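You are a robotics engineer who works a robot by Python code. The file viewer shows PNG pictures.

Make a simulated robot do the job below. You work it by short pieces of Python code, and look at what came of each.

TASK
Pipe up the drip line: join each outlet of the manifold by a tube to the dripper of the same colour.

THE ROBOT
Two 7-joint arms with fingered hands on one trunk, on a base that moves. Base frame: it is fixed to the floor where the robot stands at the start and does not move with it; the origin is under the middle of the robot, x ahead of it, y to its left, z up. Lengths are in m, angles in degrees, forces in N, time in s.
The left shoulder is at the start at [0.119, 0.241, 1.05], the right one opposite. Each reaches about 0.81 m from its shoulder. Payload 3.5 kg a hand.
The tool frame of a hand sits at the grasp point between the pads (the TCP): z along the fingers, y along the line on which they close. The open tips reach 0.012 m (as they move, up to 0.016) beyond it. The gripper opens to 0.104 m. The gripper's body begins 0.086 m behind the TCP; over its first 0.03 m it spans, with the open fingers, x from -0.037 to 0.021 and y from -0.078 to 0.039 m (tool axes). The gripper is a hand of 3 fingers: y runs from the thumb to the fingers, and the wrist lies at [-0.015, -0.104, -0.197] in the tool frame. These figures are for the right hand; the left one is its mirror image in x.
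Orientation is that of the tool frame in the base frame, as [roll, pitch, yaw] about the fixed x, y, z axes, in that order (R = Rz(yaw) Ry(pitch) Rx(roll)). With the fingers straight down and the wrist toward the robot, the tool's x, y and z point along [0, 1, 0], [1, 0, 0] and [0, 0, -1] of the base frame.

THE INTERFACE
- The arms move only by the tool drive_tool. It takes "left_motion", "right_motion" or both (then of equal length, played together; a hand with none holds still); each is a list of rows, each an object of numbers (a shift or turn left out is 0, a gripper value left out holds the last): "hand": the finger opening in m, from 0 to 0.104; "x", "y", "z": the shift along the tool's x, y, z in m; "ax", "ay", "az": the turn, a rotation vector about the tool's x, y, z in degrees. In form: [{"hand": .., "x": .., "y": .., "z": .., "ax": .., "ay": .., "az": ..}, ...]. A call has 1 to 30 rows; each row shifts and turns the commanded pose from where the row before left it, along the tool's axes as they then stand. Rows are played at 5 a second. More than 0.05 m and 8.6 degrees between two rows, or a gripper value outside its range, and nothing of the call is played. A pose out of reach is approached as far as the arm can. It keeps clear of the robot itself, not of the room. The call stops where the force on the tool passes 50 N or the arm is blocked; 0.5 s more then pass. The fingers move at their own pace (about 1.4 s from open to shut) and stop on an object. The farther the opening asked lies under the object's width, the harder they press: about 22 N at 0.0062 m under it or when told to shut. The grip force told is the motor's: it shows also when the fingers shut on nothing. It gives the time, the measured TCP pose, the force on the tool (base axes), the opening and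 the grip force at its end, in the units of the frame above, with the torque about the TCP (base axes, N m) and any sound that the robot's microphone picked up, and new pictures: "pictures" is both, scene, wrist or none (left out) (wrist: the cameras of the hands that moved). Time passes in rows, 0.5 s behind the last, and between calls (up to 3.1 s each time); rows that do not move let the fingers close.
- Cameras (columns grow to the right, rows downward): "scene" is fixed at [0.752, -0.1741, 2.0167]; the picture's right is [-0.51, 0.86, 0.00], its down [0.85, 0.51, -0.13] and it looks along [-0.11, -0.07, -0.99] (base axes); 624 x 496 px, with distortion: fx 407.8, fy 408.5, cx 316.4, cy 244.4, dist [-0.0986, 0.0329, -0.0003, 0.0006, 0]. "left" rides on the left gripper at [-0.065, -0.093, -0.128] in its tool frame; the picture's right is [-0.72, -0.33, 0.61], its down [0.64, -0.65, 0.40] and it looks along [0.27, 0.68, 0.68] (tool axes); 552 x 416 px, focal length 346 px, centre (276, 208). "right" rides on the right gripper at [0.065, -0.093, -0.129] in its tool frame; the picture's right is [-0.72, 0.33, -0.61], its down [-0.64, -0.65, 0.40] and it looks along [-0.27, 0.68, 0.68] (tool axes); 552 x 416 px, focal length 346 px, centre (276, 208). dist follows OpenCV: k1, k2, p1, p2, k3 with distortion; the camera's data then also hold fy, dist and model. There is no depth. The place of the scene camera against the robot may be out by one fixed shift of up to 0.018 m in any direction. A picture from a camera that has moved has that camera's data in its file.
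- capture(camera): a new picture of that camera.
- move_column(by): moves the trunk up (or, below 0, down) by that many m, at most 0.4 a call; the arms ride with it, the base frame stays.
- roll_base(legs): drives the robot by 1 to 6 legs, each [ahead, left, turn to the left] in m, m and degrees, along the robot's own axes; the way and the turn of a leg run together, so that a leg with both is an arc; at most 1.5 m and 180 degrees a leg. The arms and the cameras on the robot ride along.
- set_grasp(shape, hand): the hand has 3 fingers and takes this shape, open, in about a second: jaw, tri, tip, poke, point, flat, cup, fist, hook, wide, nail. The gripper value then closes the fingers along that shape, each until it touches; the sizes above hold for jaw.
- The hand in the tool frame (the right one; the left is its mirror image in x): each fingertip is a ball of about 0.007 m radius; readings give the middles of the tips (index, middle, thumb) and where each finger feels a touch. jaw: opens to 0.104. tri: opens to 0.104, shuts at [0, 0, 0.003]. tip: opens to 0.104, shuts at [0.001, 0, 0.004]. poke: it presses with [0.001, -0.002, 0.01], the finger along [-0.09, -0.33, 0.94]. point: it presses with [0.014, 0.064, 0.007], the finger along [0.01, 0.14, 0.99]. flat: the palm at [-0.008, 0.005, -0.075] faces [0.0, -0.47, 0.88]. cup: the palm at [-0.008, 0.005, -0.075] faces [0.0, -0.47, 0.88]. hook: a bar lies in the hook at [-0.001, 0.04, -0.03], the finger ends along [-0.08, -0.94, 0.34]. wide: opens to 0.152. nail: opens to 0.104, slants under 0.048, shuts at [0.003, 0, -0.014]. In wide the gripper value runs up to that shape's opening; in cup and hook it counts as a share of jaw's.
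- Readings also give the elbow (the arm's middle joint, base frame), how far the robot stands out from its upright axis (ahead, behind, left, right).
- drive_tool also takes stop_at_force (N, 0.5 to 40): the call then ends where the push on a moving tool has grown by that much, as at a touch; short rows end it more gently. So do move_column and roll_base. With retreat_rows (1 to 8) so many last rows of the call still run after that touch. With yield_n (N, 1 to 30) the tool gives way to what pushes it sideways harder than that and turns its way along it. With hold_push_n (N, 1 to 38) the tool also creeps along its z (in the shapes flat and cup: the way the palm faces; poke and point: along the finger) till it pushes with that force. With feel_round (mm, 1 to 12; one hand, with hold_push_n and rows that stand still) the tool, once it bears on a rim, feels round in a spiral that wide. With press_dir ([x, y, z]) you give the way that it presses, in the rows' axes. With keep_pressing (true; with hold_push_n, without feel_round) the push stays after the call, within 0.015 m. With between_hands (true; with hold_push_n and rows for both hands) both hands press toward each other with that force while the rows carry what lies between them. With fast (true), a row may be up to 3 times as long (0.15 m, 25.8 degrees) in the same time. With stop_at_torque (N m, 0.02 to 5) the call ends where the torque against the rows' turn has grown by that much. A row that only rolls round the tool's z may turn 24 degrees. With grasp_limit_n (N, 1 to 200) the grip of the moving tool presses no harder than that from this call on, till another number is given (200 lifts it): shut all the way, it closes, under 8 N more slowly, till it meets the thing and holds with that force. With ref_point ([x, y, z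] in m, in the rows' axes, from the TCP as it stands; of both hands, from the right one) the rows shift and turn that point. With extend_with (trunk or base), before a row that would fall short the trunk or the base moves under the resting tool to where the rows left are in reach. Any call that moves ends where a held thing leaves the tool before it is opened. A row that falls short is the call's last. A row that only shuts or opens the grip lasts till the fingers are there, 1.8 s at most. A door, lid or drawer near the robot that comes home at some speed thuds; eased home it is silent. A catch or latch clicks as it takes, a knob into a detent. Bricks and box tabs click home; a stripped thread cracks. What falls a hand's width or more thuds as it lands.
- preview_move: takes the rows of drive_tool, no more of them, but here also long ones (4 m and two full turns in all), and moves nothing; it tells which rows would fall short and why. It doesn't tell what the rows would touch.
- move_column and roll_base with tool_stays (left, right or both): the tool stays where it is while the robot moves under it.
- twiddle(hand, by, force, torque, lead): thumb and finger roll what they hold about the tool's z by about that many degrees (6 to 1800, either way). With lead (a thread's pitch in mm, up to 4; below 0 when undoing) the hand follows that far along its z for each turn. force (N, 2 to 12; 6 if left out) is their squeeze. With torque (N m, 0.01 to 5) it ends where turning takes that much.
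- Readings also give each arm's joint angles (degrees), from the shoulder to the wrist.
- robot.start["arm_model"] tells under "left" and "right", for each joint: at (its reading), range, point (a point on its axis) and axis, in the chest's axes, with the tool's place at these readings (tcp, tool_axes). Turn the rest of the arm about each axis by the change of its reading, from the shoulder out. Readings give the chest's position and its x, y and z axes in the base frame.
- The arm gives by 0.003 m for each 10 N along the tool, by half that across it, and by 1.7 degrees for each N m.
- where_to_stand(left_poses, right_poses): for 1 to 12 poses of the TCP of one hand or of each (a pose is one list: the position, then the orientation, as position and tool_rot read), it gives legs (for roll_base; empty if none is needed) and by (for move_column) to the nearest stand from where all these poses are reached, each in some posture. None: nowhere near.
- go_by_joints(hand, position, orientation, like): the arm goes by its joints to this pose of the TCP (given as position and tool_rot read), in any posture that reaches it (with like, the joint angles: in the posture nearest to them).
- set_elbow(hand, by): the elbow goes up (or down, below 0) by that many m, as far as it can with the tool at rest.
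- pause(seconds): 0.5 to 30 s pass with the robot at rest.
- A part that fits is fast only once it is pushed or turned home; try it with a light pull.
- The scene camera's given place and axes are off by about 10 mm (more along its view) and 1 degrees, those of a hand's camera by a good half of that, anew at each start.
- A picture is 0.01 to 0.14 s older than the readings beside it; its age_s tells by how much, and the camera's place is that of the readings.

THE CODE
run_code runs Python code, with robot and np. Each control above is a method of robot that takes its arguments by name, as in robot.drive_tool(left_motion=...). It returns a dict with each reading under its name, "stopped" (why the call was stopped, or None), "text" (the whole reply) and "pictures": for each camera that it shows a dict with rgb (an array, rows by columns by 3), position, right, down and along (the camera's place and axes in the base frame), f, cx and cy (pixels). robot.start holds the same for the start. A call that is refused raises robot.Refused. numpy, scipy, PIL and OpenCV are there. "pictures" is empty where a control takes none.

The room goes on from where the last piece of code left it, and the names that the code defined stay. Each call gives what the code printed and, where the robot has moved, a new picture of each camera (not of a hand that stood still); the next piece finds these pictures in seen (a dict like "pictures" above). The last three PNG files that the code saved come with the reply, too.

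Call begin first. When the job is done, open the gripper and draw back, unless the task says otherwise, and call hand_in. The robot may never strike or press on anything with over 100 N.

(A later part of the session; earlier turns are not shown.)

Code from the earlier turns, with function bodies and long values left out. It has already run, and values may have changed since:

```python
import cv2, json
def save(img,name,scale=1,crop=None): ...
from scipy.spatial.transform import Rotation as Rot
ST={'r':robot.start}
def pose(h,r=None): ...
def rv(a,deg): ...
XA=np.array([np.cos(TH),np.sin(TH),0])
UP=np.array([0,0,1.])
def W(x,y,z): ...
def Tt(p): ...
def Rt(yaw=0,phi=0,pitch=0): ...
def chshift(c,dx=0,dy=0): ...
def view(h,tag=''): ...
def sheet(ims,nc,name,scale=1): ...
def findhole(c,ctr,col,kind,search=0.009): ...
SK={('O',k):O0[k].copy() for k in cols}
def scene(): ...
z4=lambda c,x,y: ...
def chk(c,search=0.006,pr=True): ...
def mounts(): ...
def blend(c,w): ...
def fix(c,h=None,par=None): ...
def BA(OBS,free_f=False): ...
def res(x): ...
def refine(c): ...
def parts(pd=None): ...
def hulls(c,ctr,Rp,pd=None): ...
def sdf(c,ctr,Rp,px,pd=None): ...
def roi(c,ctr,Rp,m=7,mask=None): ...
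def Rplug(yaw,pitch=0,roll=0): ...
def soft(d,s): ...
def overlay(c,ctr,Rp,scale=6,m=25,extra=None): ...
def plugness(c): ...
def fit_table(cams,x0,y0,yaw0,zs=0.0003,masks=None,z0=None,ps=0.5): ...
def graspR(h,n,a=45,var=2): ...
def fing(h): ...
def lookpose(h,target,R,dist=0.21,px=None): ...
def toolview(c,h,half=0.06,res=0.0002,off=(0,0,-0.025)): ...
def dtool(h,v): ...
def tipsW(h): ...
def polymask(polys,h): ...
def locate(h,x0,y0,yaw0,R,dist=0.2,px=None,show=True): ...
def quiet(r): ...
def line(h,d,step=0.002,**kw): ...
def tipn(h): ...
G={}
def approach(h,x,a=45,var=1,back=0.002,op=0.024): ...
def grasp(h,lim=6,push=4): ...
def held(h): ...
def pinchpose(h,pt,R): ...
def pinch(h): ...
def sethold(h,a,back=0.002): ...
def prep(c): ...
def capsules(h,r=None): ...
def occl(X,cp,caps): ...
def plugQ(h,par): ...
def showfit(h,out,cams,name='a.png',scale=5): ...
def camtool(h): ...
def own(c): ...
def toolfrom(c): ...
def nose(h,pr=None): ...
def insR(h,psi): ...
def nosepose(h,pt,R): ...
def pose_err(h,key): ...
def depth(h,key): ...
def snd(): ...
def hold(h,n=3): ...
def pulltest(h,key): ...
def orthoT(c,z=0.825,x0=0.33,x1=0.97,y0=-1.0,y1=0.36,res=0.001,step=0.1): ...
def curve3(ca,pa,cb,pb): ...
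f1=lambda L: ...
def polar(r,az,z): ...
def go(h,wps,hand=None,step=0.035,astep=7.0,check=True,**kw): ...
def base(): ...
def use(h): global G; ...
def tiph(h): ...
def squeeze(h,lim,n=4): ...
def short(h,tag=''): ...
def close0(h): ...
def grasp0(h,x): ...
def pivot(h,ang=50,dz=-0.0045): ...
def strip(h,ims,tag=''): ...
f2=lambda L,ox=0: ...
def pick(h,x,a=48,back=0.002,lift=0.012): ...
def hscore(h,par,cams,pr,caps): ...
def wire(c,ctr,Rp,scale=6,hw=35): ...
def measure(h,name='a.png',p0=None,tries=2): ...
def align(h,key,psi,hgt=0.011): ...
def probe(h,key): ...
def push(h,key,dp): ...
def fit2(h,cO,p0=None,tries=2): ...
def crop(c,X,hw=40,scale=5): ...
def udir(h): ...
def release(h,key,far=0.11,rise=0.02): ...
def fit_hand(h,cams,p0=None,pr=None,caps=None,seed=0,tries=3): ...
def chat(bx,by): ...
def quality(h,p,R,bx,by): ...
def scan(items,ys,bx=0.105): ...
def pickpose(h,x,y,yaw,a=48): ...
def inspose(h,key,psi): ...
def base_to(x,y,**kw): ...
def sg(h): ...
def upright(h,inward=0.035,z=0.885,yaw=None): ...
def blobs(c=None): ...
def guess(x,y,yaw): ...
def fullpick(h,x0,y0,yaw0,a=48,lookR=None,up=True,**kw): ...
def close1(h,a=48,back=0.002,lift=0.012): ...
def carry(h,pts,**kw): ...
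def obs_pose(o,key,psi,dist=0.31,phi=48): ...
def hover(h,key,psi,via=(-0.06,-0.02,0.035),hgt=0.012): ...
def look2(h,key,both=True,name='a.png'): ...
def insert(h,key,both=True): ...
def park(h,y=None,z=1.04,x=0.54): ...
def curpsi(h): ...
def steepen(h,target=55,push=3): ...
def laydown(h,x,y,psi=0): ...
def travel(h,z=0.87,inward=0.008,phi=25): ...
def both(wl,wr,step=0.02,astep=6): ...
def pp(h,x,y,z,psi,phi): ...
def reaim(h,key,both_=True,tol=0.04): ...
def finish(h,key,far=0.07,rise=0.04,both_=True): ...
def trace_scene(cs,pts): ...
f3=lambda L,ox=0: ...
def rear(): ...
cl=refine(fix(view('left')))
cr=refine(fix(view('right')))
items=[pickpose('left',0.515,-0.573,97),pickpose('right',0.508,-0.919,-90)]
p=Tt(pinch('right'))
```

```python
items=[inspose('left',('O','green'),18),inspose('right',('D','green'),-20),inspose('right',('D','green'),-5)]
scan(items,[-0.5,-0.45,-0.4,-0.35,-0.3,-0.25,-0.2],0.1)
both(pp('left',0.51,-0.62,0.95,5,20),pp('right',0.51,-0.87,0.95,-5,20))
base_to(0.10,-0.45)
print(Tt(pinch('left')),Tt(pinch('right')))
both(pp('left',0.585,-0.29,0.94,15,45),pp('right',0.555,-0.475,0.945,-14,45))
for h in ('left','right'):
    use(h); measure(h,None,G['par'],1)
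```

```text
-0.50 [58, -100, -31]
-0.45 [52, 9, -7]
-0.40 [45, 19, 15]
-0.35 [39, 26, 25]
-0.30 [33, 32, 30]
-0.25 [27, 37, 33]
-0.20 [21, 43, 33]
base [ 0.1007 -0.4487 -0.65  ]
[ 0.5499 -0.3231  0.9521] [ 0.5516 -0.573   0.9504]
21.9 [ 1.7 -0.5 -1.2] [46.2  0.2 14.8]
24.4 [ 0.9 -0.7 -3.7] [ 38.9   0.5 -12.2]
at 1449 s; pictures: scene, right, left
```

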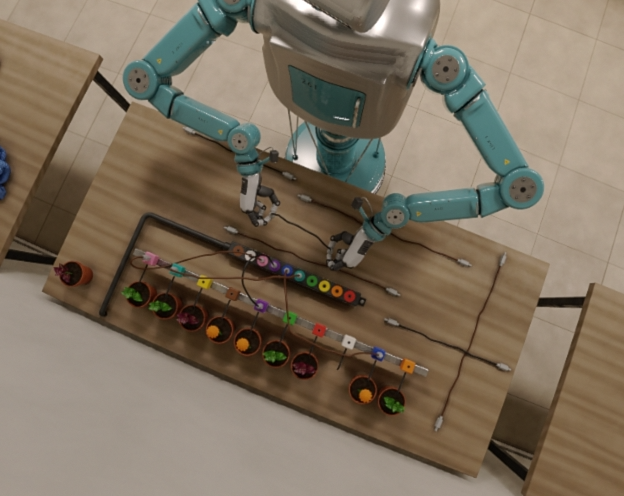

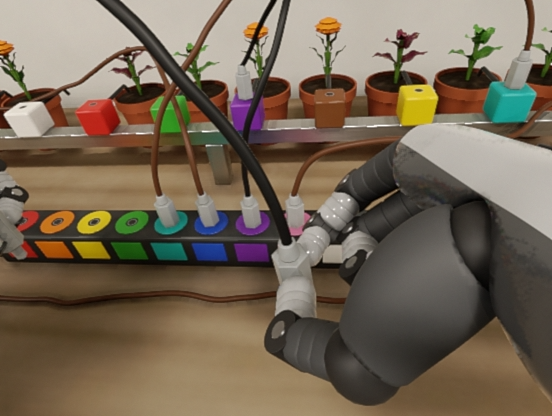

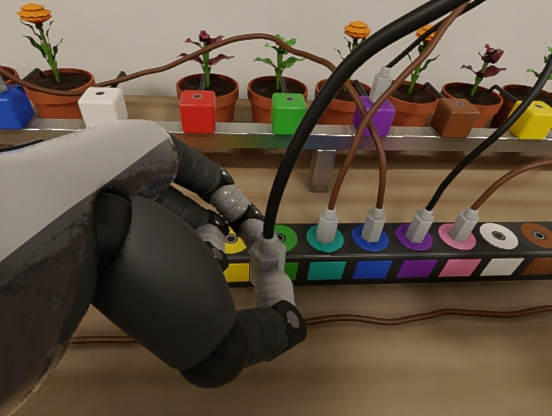

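```python
key=('O','green')
hover('left',key,18,via=(-0.05,0.015,0.04))
p,R=obs_pose('right',key,-14,0.32)
r=go('right',[(p,R)],step=0.02,stop_at_force=3); print(r['stopped'])
look2('left',key,True)
```

```text
25.0 [ 1.2 -0.6 -1.3] [48.3  0.5 10.8]
q [ 72.5  47.4 -94.4 100.7  17.3 -35.3 124.4] margin 43.0
None
51.5 [ 0.5 -0.8 -1.1] [47.5 -3.5  8.9]
nose [-1.7 -0.  13.5] axis [-0.067 -0.011 -0.998] holes [2, 2]
at 1454 s; pictures: scene, right, left, a.png
```

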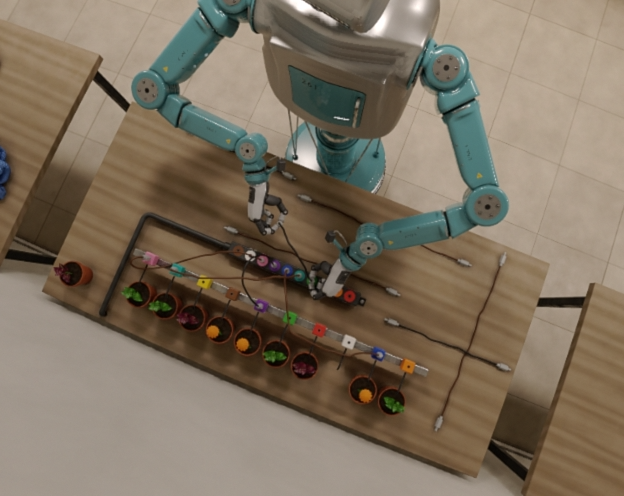

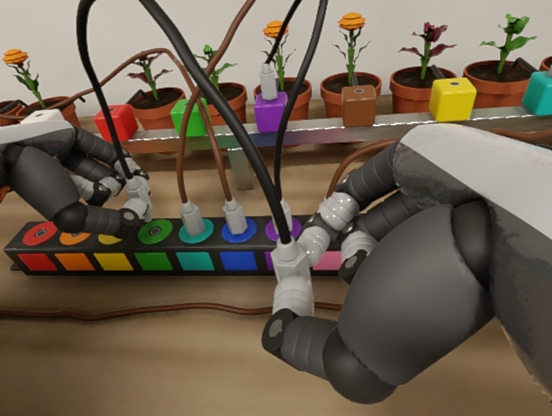

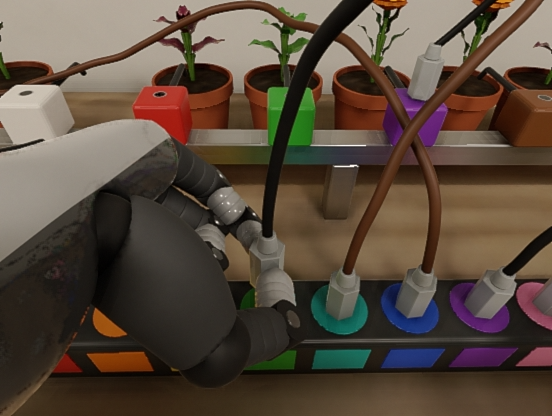

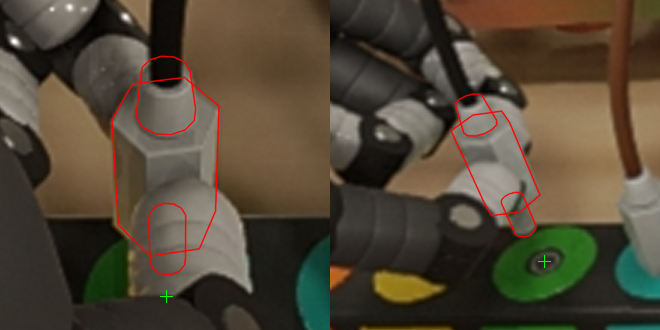

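```python
ok=finish('left',key,0.07,0.04)
```

```text
49.4 [ 1.2 -0.6 -1. ] [47.7 -1.1  7.4]
nose [ 0.2  0.3 12.6] axis [ 0.034  0.009 -0.999] holes [2, 3]
48.1 [ 2.   0.1 -1.2] [47.9 -3.2  6.2]
nose [ 1.4 -1.   2.7] axis [ 0.001 -0.005 -1.   ] holes [2, 2]
50.9 [ 1.9 -0.2 -1.1] [47.4 -1.7  7.4]
nose [-0.   0.6  3. ] axis [ 0.023  0.013 -1.   ] holes [2, 2]
probe True [-1.   0.8 -7.4] []
push False [ -0.6  -1.3 -15. ] [0.5 0.  8.8] [('heard', 'snap')]
 l gap 24.7 touch [[-1.8, 6.6, -9.9], None, [-0.8, -8.5, -8.8]] g 21.9 Fz 8.8 h [52.9, 52.5]
snap True
pull: F 0.3 -> -2.9 depth -14.7 -> -14.2 []
released True
at 1473 s; pictures: scene, left, a.png
```

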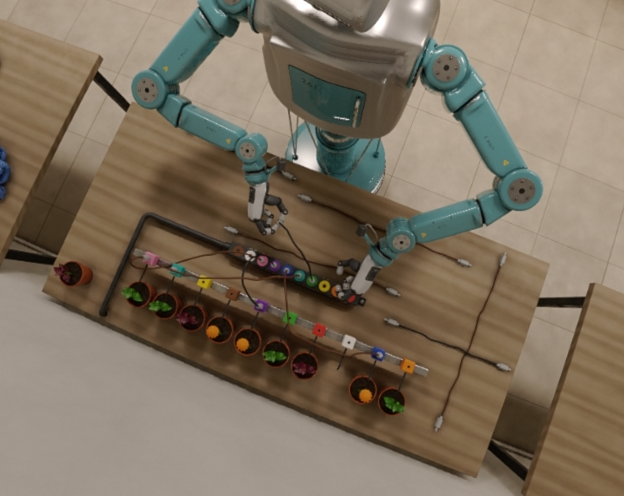

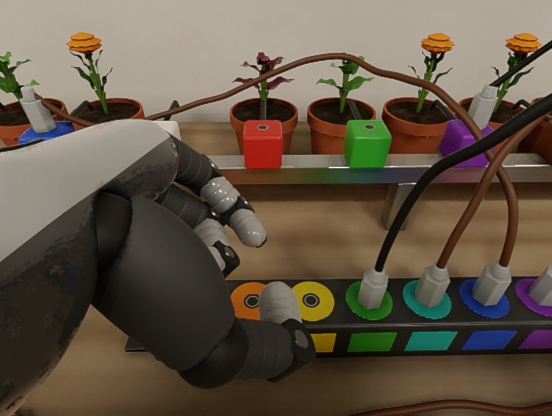

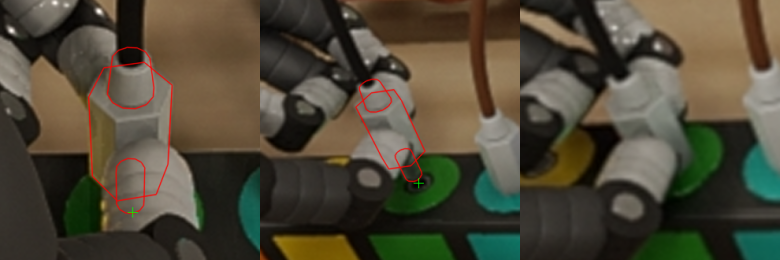

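```python
r=go('left',[(W(0.60,-0.20,1.02),Rt(10,-40)),(W(0.56,-0.15,1.05),Rt(0,-30))],step=0.02,stop_at_force=3); print(r['stopped'])
carry('right',[((0.57,-0.42,1.0),-14)],stop_at_force=3)
base_to(0.10,-0.24,tool_stays='right')
carry('right',[((0.60,-0.36,1.06),-18),((0.67,-0.29,1.09),-20),((0.75,-0.27,1.06),-20)],stop_at_force=3,step=0.015)
v,im=measure('right',None,G['par'],1)
key=('D','green')
p,R=obs_pose('left',key,-2,0.33); print(Tt(p))
```

```text
None
base [ 0.0995 -0.2358 -0.35  ]
28.7 [-0.4 -0.7 -4.8] [ 35.4   0.3 -10.9]
[ 0.7213 -0.1646  0.9971]
at 1501 s; pictures: scene, right, left
```

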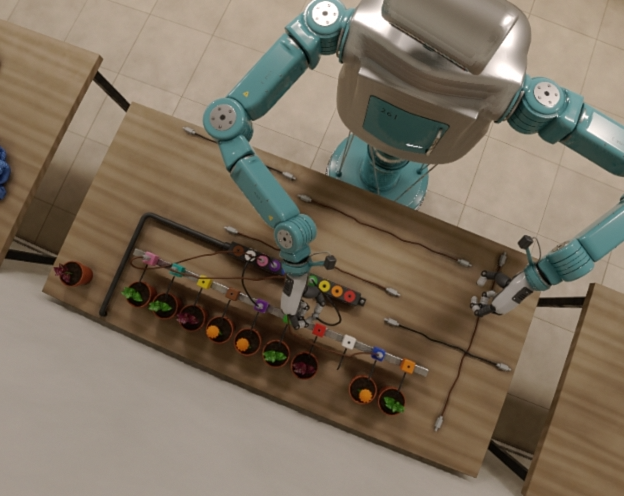

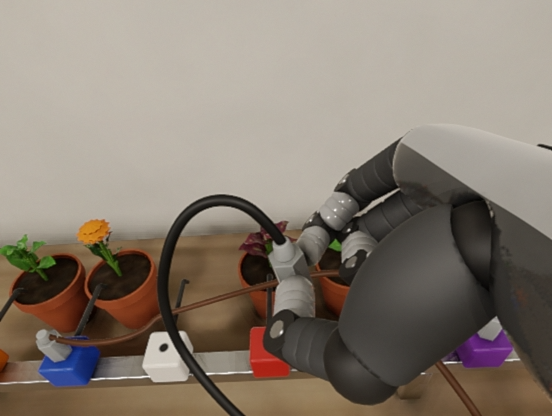

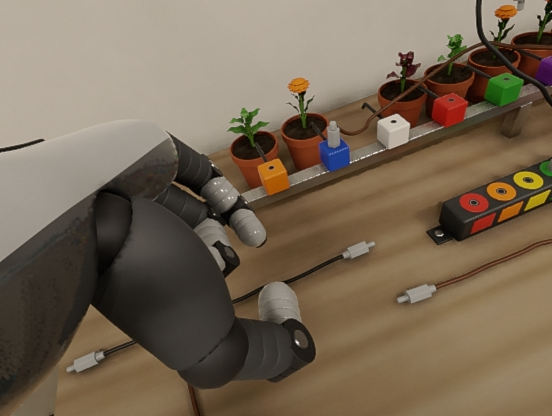

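```python
p,R=lookpose('left',SK[key]+0.012*UP,Rt(2,-48),0.37,(410,175)); print(Tt(p))
r=go('left',[(p,R)],step=0.02,stop_at_force=3); print(r['stopped'])
use('right'); R=insR('right',-18)
r=go('right',[nosepose('right',SK[key]+W(-0.02,0.04,0.06),R),nosepose('right',SK[key]+W(-0.012,0.035,0.022),R)],step=0.008,stop_at_force=3); print(r['stopped'],Tt(r['right_wrist_force']))
c=view('left'); save(crop(fix(c),SK[key]+0.03*UP,110,3),'a.png')
```

```text
[ 0.6607 -0.141   0.9864]
None
None [-0.371  -0.4498  0.2   ]
at 1515 s; pictures: scene, right, left, a.png
```

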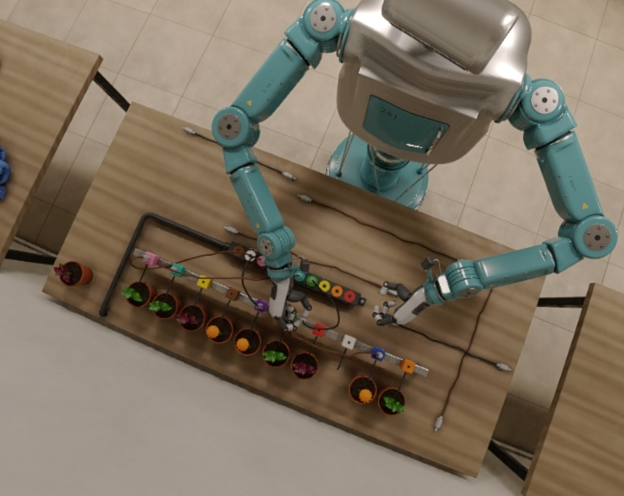

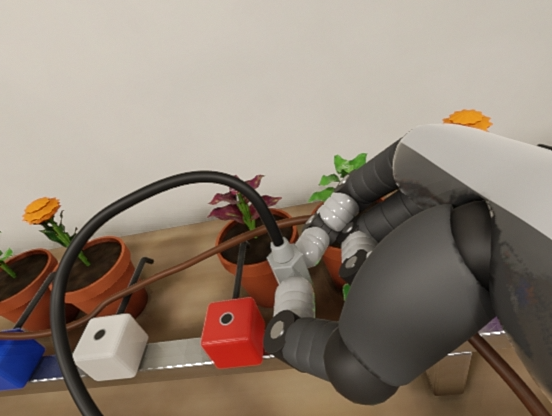

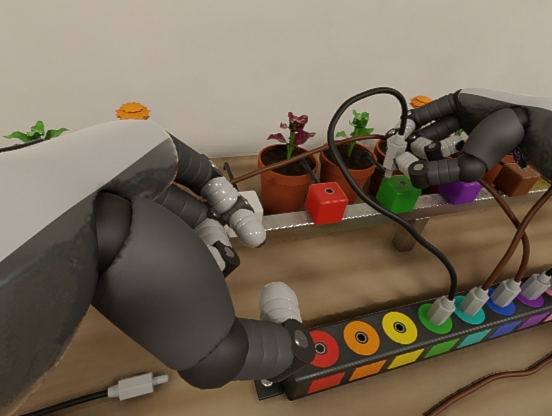

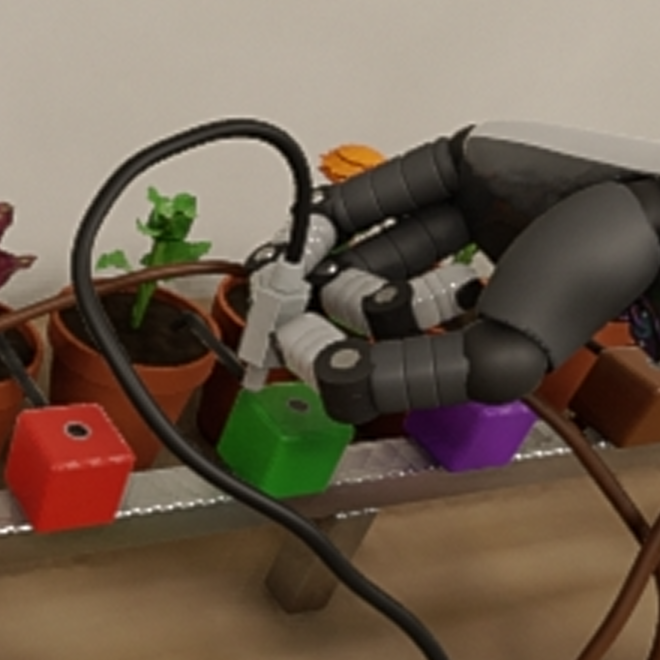

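```python
v,im=measure('right',None,G['par'],1); R=insR('right',-18)
r=go('right',[nosepose('right',SK[key]+W(0,0,0.018),R),nosepose('right',SK[key]+0.012*UP,R)],step=0.005,stop_at_force=3); print(r['stopped'],Tt(r['right_wrist_force']))
look2('right',key,True)
```

```text
26.7 [ 0.6 -1.  -4.7] [ 32.9   1.4 -11.4]
None [-0.2521  0.3413 -0.1   ]
64.7 [ 1.4 -0.5 -5.4] [ 32.1  -0.3 -10.8]
nose [ 0.2 -1.4 11.2] axis [-0.034 -0.011 -0.999] holes [2, 5]
at 1518 s; pictures: scene, right, a.png
```

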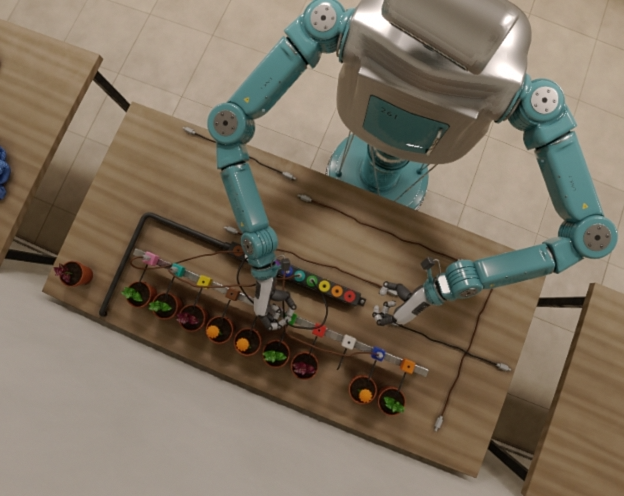

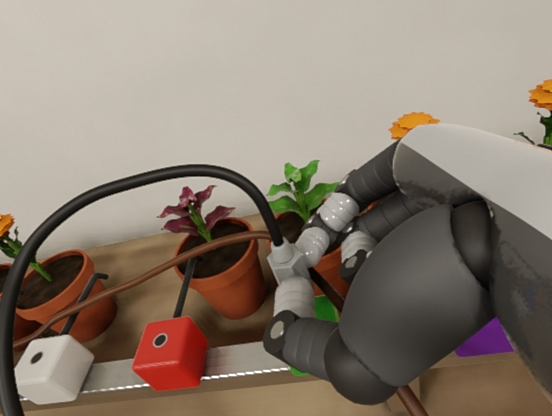

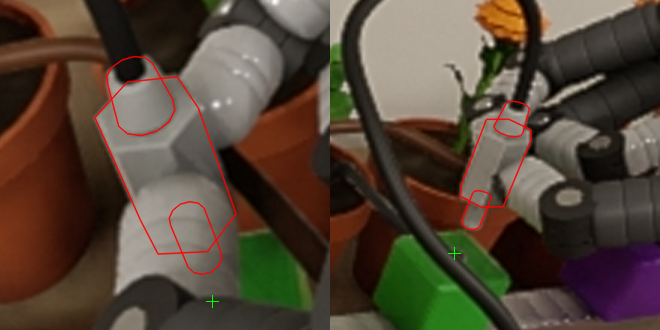

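```python
ok=finish('right',key,0.03,0.03)
```

```text
65.6 [ 1.8 -0.6 -5.4] [ 31.5  -1.  -12.6]
nose [-0.5  0.4  3.2] axis [-0.05  -0.016 -0.999] holes [2, 5]
probe True [-1.3 -0.7 -5.9] []
push True [ 0.4  0.  -7.8] [ 0.5 -0.5  2.6] []
 r gap 22.6 touch [[1.1, 5.6, -8.2], None, [0.5, -8.7, -9.1]] g 22.2 Fz 2.6 h [122.8, 125.8]
snap False
at 1525 s; pictures: scene, right, a.png
```

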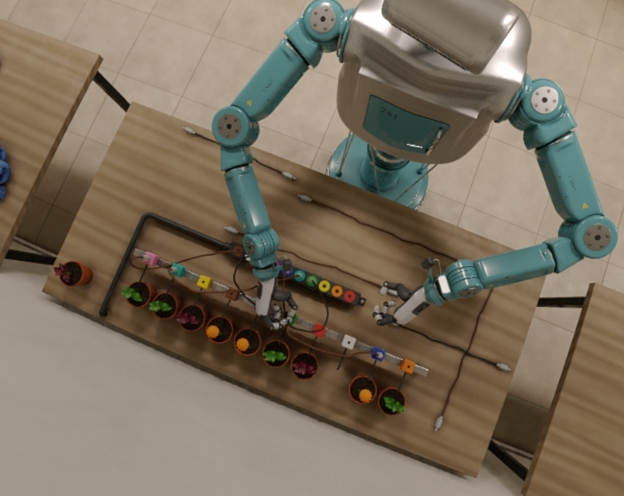

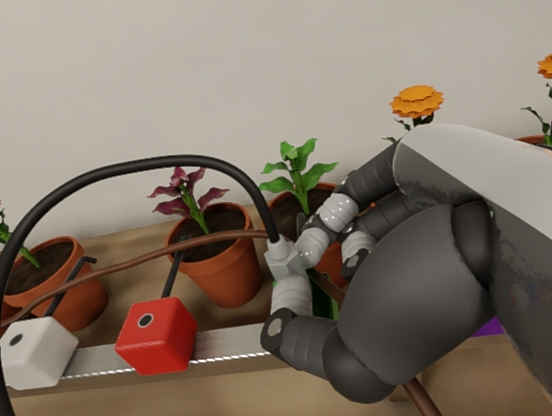

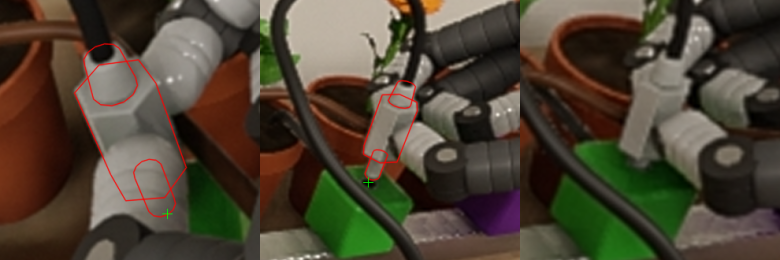

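```python
r0=hold('right',4); print([k for k in r0.keys() if k.startswith('right')])
print(Tt(r0['right_wrist_force']),Tt(r0['right_wrist_torque']))
r=line('right',-0.004*UP,0.0005,stop_at_force=7); r1=hold('right',4)
print(r['stopped'],depth('right',key),Tt(r1['right_wrist_force']).round(1),Tt(r1['right_wrist_torque']).round(3),snd()); short('right')
print('tcp-hole',Tt(pose('right')[0]-SK[key]))
c=view('left'); save(crop(fix(c),SK[key]+W(0,-0.04,0.03),75,5),'a.png')
```

```text
['right_position', 'right_tool_rot', 'right_wrist_force', 'right_mean force', 'right_wrist_torque', 'right_gripper_width', 'right_grasp_force', 'right_shape', 'right_fingertips', 'right_touch', 'right_joint angles', 'right_elbow', "right joints allow a turn about the tool's z of"]
[ 1.325  -0.6037  1.7   ] [-0.1963  0.0396  0.    ]
None [ 0.5  0.3 -7.9] [-0.1 -1.9  8.5] [-0.313  0.007  0.05 ] []
 r gap 22.9 touch [[-0.9, 5.9, -9.8], None, [1.3, -7.3, -9.1]] g 21.7 Fz 8.5 h [122.8, 125.6]
tcp-hole [0.0042 0.0052 0.0076]
at 1529 s; pictures: scene, a.png
```

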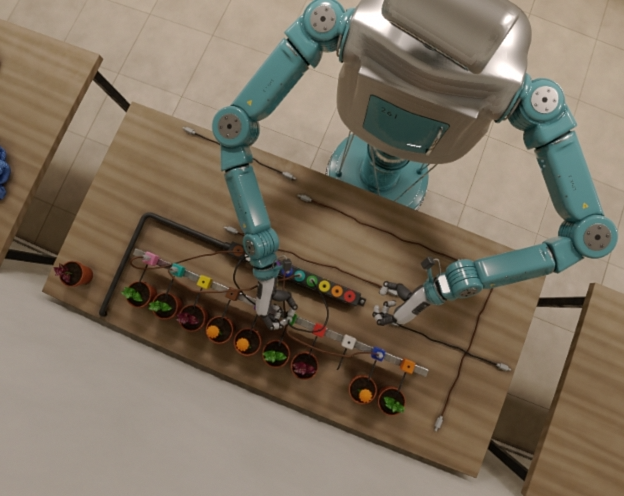

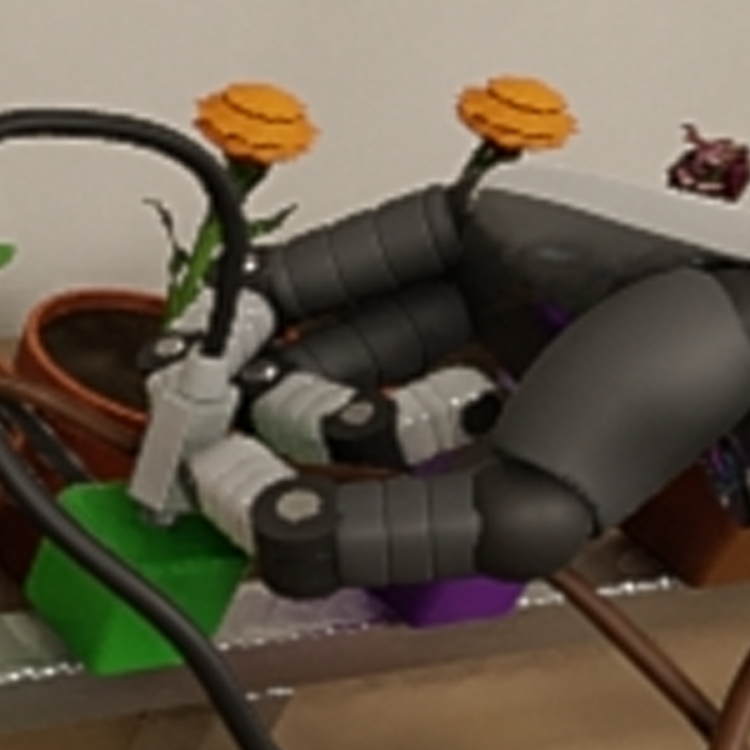

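```python
line('right',0.003*UP,0.001)
p,R=pose('right'); pc=pinch('right'); R2=R@rv([0,1,0],-7)
print('tilt',np.degrees(np.arccos(-R[2,2])),np.degrees(np.arccos(-R2[2,2])))
r=go('right',[pinchpose('right',pc,R2)],step=0.002,astep=1.5,stop_at_force=8)
r1=hold('right',4); print(r['stopped'],Tt(r1['right_wrist_force']).round(1),Tt(r1['right_wrist_torque']).round(3),snd())
look2('right',key,True)
```

```text
tilt 56.7165636608253 49.71801610279887
None [2.5 1.7 4.3] [ 0.008 -0.011  0.   ] []
57.3 [ 0.2 -0.3 -5.8] [34.4 -1.7 -7.4]
nose [-0.6 -0.4 -6.3] axis [-0.075 -0.072 -0.995] holes [1, 5]
at 1532 s; pictures: scene, right, a.png
```

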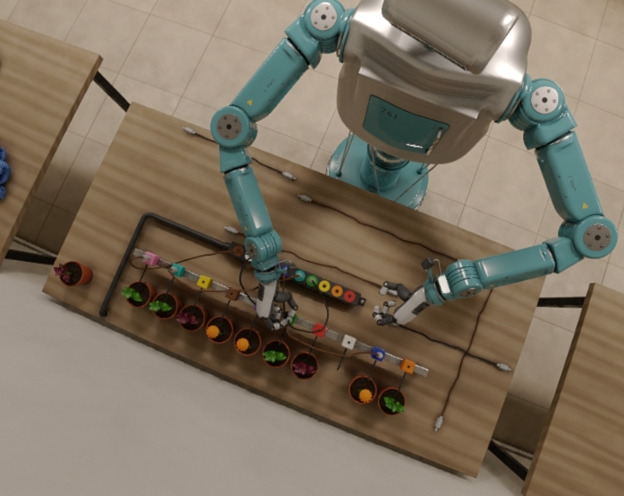

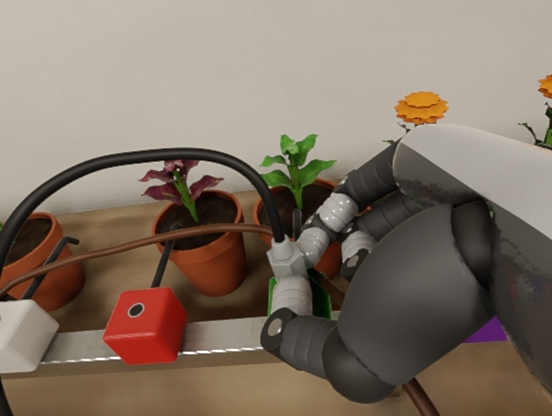

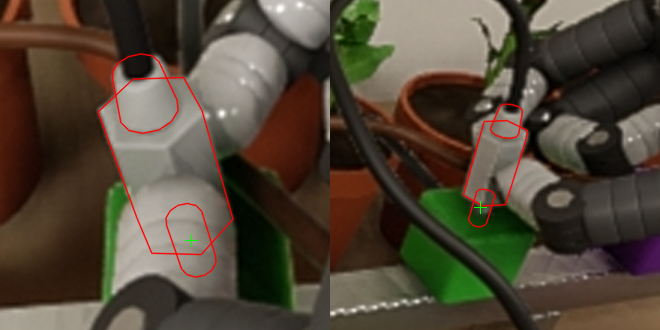

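```python
N,n=nose('right'); R=pose('right')[1]; yv=R[:,1].copy(); yv[2]=0; yv/=np.linalg.norm(yv)
n2=n-(n@yv)*yv*0.9; n2/=np.linalg.norm(n2); R2=Rot.from_rotvec(np.cross(n,n2)).as_matrix()@R
piv=N-0.004*n; p=pose('right')[0]; p2=piv+R2@R.T@(p-piv)
r=go('right',[(p2,R2)],step=0.001,astep=1.5,stop_at_force=8); r1=hold('right',3); print(r['stopped'],Tt(r1['right_wrist_force']).round(1))
ok=push('right',key,depth('right',key)[2]); print(ok,Tt(ST['r']['right_wrist_torque']))
c=view('left'); save(crop(fix(c),SK[key]+W(0,-0.02,0.02),55,5),'a.png')
```

```text
None [ 1.1 -0.8  5.9]
push False [  0.8  -2.6 -13.6] [-0.6 -2.8 12.4] [('heard', 'snap')]
 r gap 24.2 touch [[2.1, 4.9, -10.7], None, [4.1, -8.5, -11.1]] g 22.1 Fz 12.4 h [116.3, 119.2]
True [-0.0662  0.0302 -0.02  ]
at 1537 s; pictures: scene, right, a.png
```

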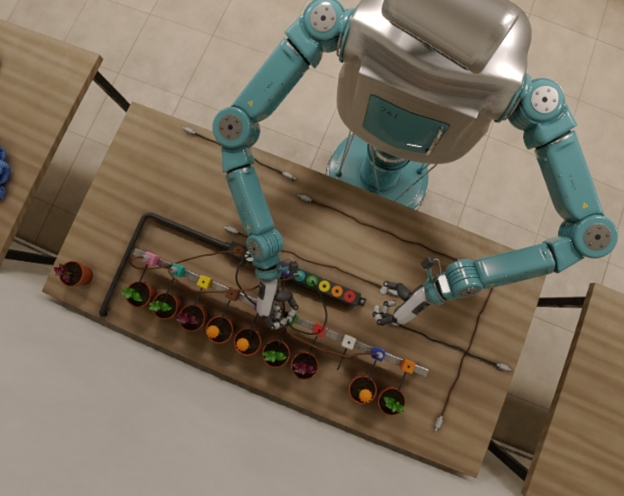

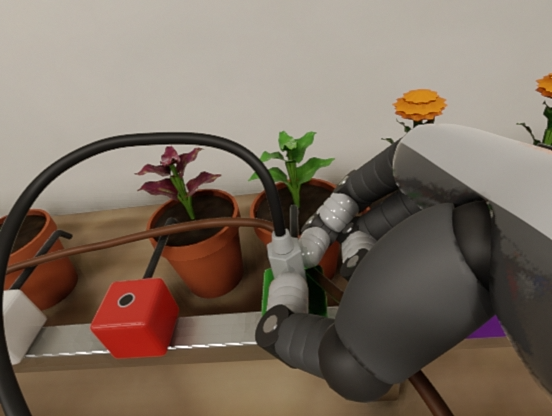

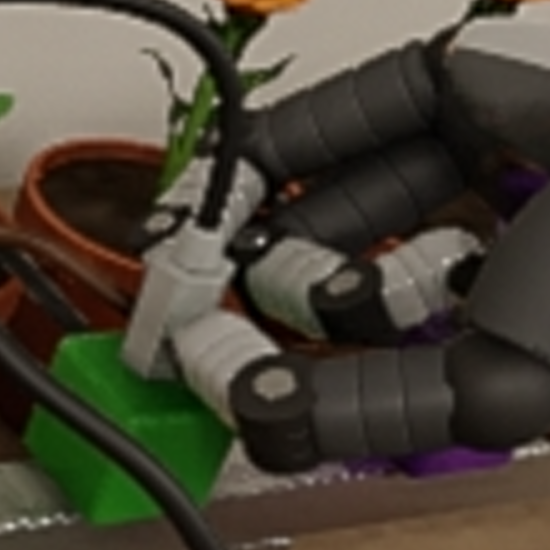

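```python
print(pulltest('right',key)); 
print(release('right',key,0.03,0.035))
c0=view('left'); p,R=pose('right')
r=go('right',[(p+0.06*UP-0.01*XA,None)],step=0.01,stop_at_force=2.5); print(r['stopped'])
c1=view('left')
sheet([cv2.resize(c['rgb'][20:330,276:552],None,fx=2.2,fy=2.2,interpolation=cv2.INTER_CUBIC) for c in (c0,c1)],2,'a.png')
```

```text
pull: F 3.1 -> -3.3 depth -13.3 -> -12.2 []
True
off target 0.0037 m 0.0 deg
True
None
at 1552 s; pictures: scene, right, a.png
```

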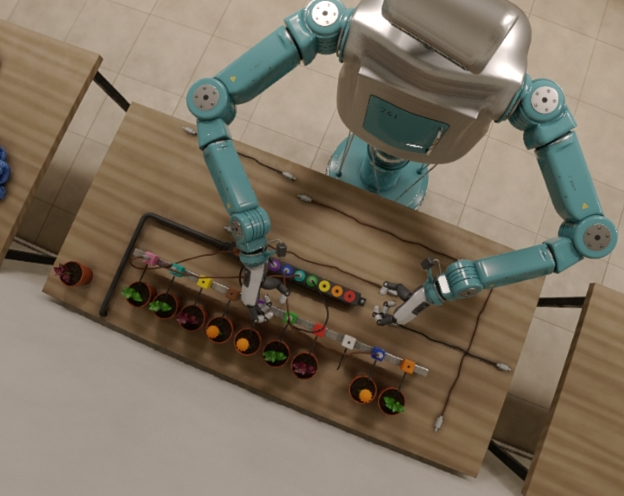

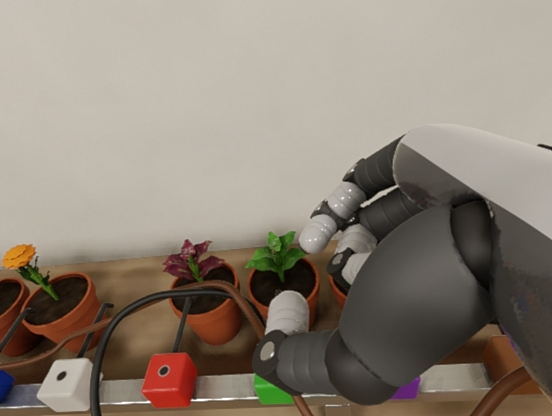

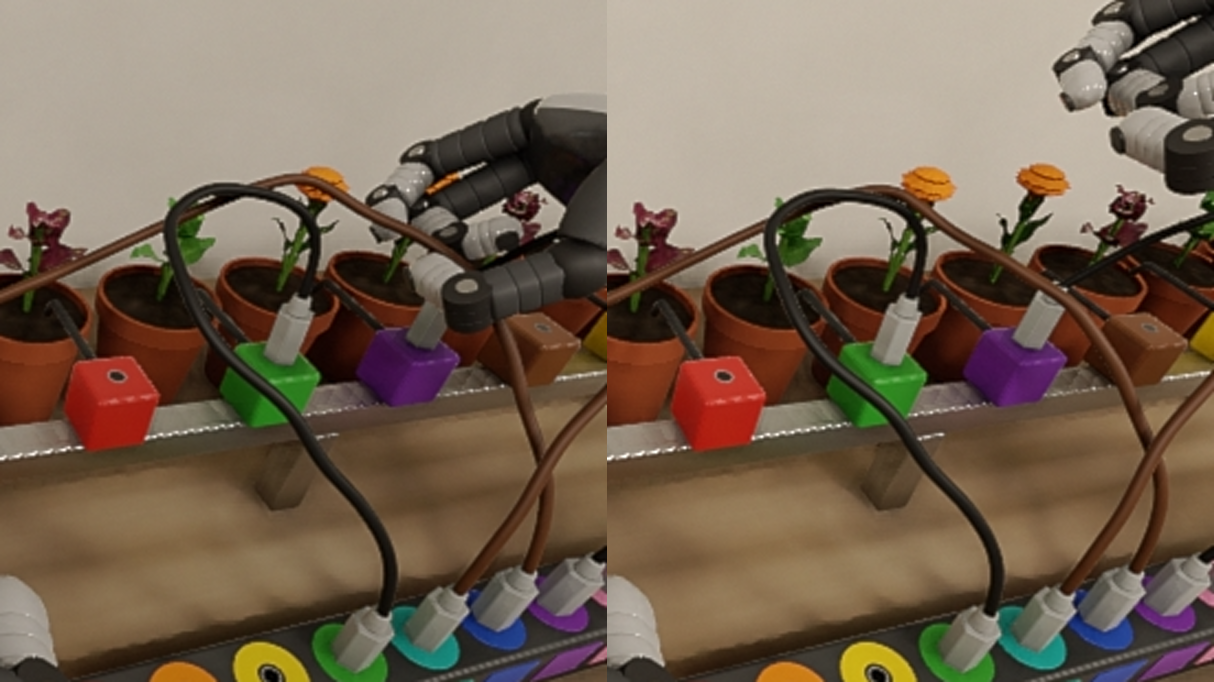

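```python
p,R=pose('right')
r=go('right',[(p+0.05*UP-0.06*XA,None),(W(0.56,-0.48,1.10),Rt(0,20))],step=0.02,stop_at_force=2.5); print(r['stopped'])
cl=view('left')
r=go('left',[(W(0.55,0.02,1.04),Rt(0,-15))],step=0.025,stop_at_force=3); print(r['stopped'])
save(orthoT(scene(),z=0.85),'a.png'); save(cv2.resize(cl['rgb'][20:400,230:552],None,fx=2.2,fy=2.2,interpolation=cv2.INTER_CUBIC),'b.png')
```

```text
None
None
at 1572 s; pictures: scene, right, left, a.png, b.png
```

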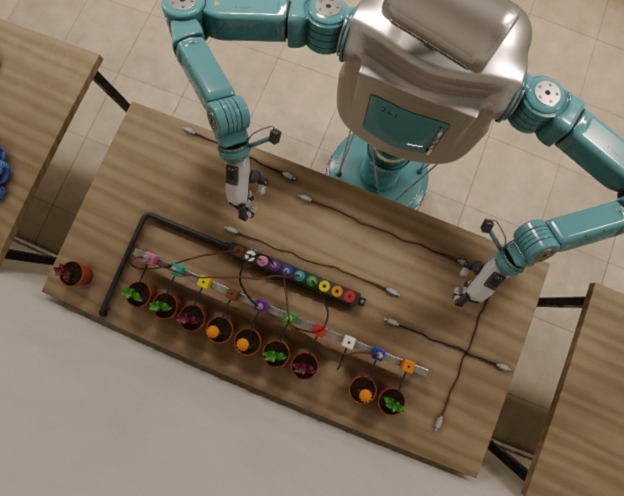

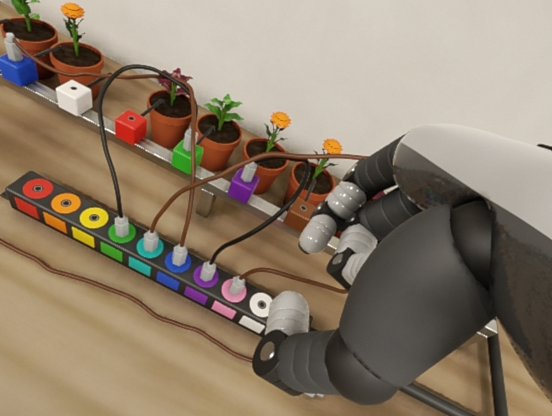

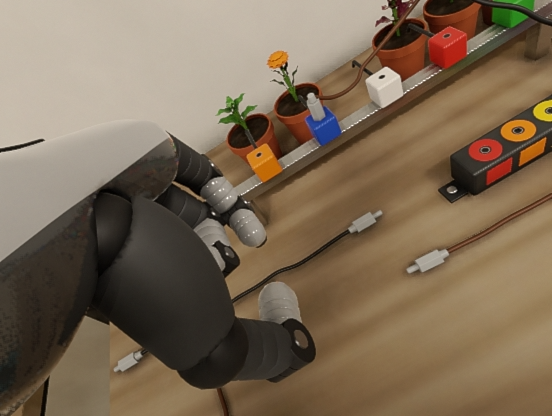

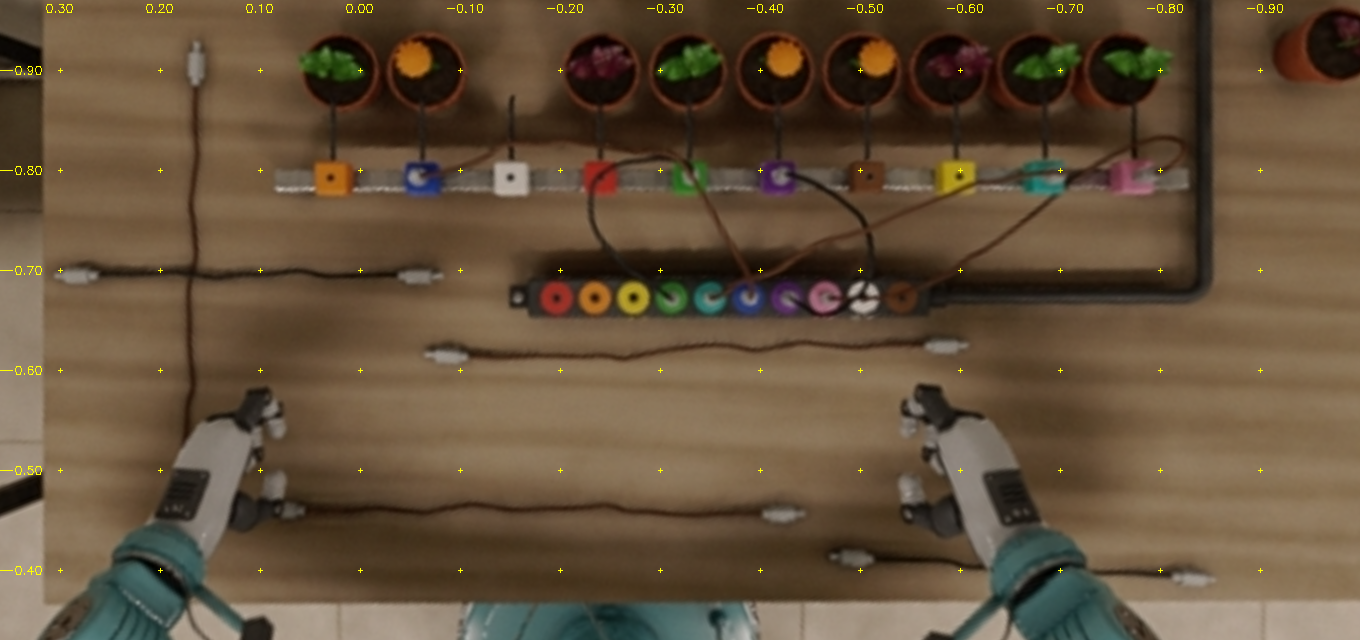

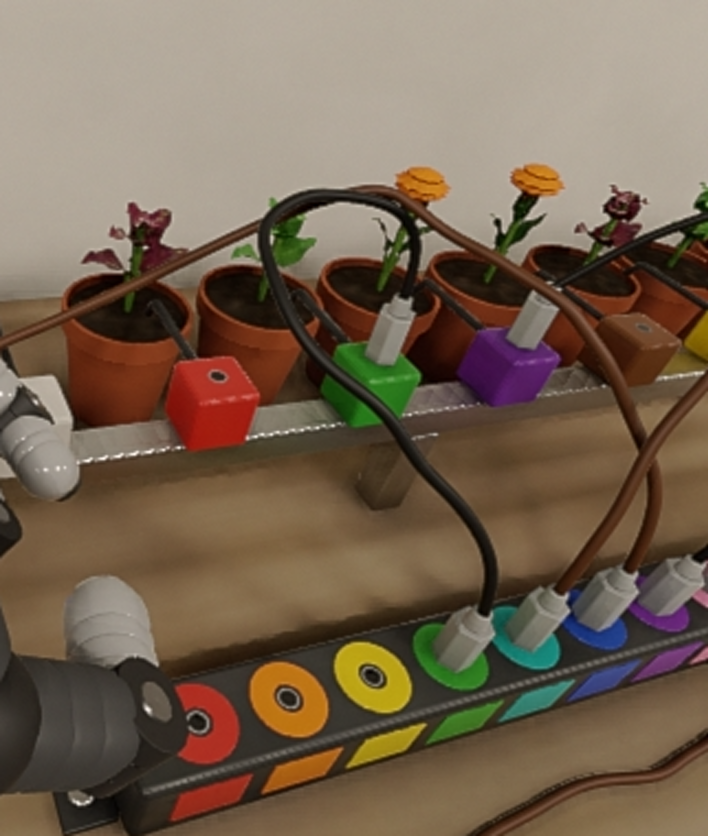

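```python
base_to(0.03,-0.17)
ok=fullpick('right',*guess(0.45,-0.424,-90),up=False,a=50) and travel('right')
if ok: ok=fullpick('left',*guess(0.453,0.084,90),up=False,a=50) and travel('left')
```

```text
base [ 0.0313 -0.1711 -0.35  ]
guess 0.45 -0.425 -89
plug [  0.4525  -0.4249   0.827  -89.5005  -0.1394   3.7425] err 0.0029
elbow z 1.1109
down r gap 40.4 touch [None, None, [7.1, -14.5, -8.0]] g 0.2 Fz 1.9 h [8.4, 8.8]
shut r gap 25.0 touch [[2.4, 7.1, -9.0], None, [2.7, -8.8, -9.1]] g 8.9 Fz 5.8 h [9.0, 10.5]
firm r gap 23.9 touch [[1.6, 5.3, -10.8], None, [4.6, -9.2, -9.6]] g 9.5 Fz -0.7 h [18.0, 18.5]
21.3 [ 0.3 -0.3 -3.2] [47.7 -0.9 -7.8]
right picked True
travel r gap 23.9 touch [[1.1, 6.0, -10.5], None, [2.2, -9.5, -10.7]] g 9.6 Fz -0.4 h [51.8, 52.6]
guess 0.453 0.085 90
plug [ 0.4558  0.0844  0.8268 89.8243 -0.0268 -1.8063] err 0.008
elbow z 1.1081
down l gap 39.6 touch [[-5.6, 15.3, -6.1], None, [-8.1, -15.1, -7.9]] g 0.1 Fz 1.4 h [9.3, 9.9]
shut l gap 26.9 touch [[-2.0, 6.2, -9.3], None, [-1.9, -9.3, -10.6]] g 9.5 Fz 6.6 h [8.0, 10.7]
firm l gap 25.4 touch [[-0.9, 5.8, -11.1], None, [-2.6, -9.3, -10.0]] g 9.6 Fz 0.5 h [16.4, 17.9]
20.8 [ 1.6 -0.6 -2.3] [46.3  0.4 14.1]
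left picked True
travel l gap 25.4 touch [[-0.8, 6.7, -11.8], None, [-3.6, -7.5, -11.1]] g 9.8 Fz 0.1 h [51.6, 51.9]
at 1610 s; pictures: scene, right, left, r.png, l.png
```

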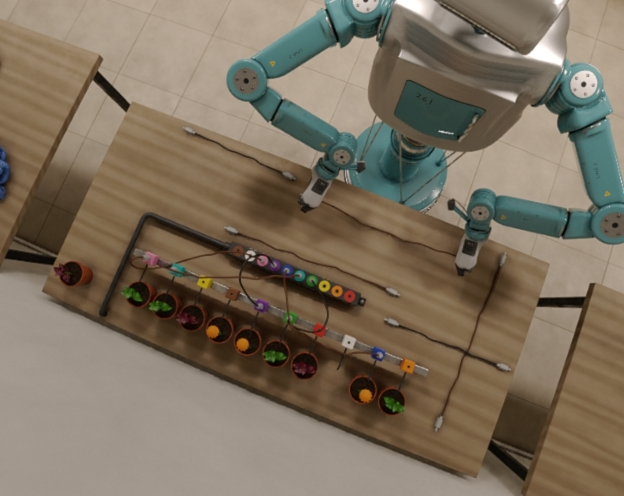

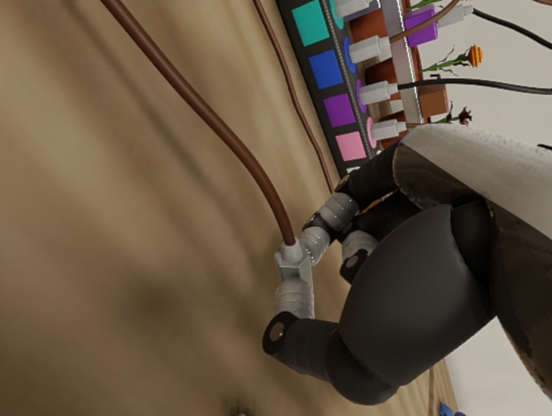

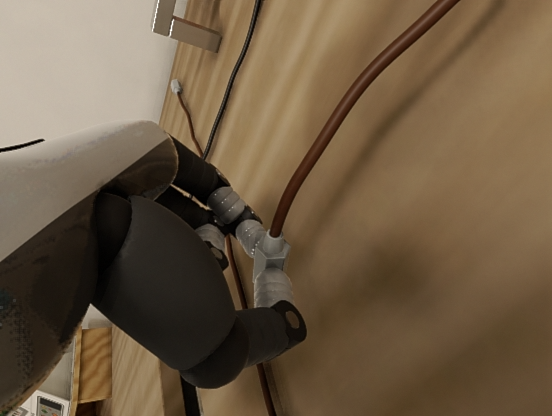

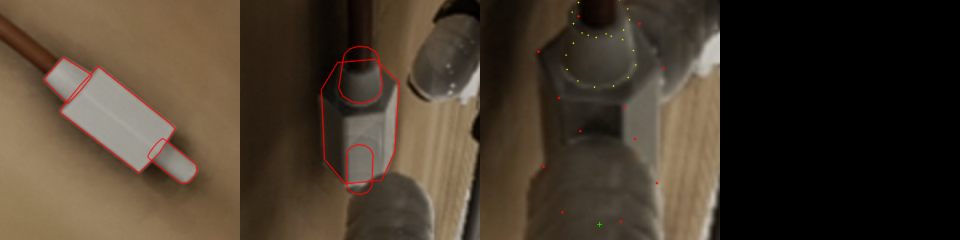

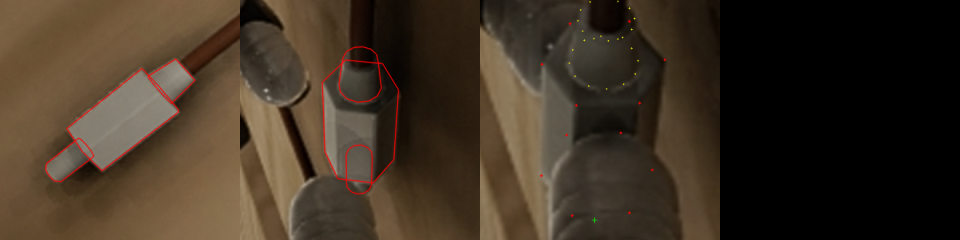

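```python
both(pp('left',0.47,0.035,0.95,0,-5),pp('right',0.47,-0.375,0.95,0,-5))
base_to(0.10,-0.44)
print(Tt(pinch('left')),Tt(pinch('right')))
both(pp('left',0.585,-0.245,0.94,15,45),pp('right',0.55,-0.48,0.96,-14,45))
for h in ('left','right'):
    use(h); measure(h,None,G['par'],1)
key=('O','yellow')
hover('left',key,18,via=(-0.05,0.02,0.04))
p,R=obs_pose('right',key,-14,0.32)
r=go('right',[(p,R)],step=0.02,stop_at_force=3); print(r['stopped'])
look2('left',key,True)
```

```text
base [ 0.1025 -0.435  -0.45  ]
[ 0.5403 -0.2298  0.9482] [ 0.5385 -0.6399  0.9498]
24.9 [ 1.2 -0.6 -3. ] [42.2 -0.1  8.5]
23.7 [-0.3 -0.6 -3.4] [46.4  0.6 -9.8]
25.7 [ 1.4 -0.7 -3. ] [42.3 -0.  10.4]
q [ 63.6  51.6 -85.4  98.6  14.5 -25.7 122.8] margin 45.0
None
54.4 [ 1.4 -0.7 -2.9] [43.1  0.3 12.1]
nose [ 1.9 -2.3 11.9] axis [ 0.014 -0.013 -1.   ] holes [2, 3]
at 1625 s; pictures: scene, right, left, a.png
```

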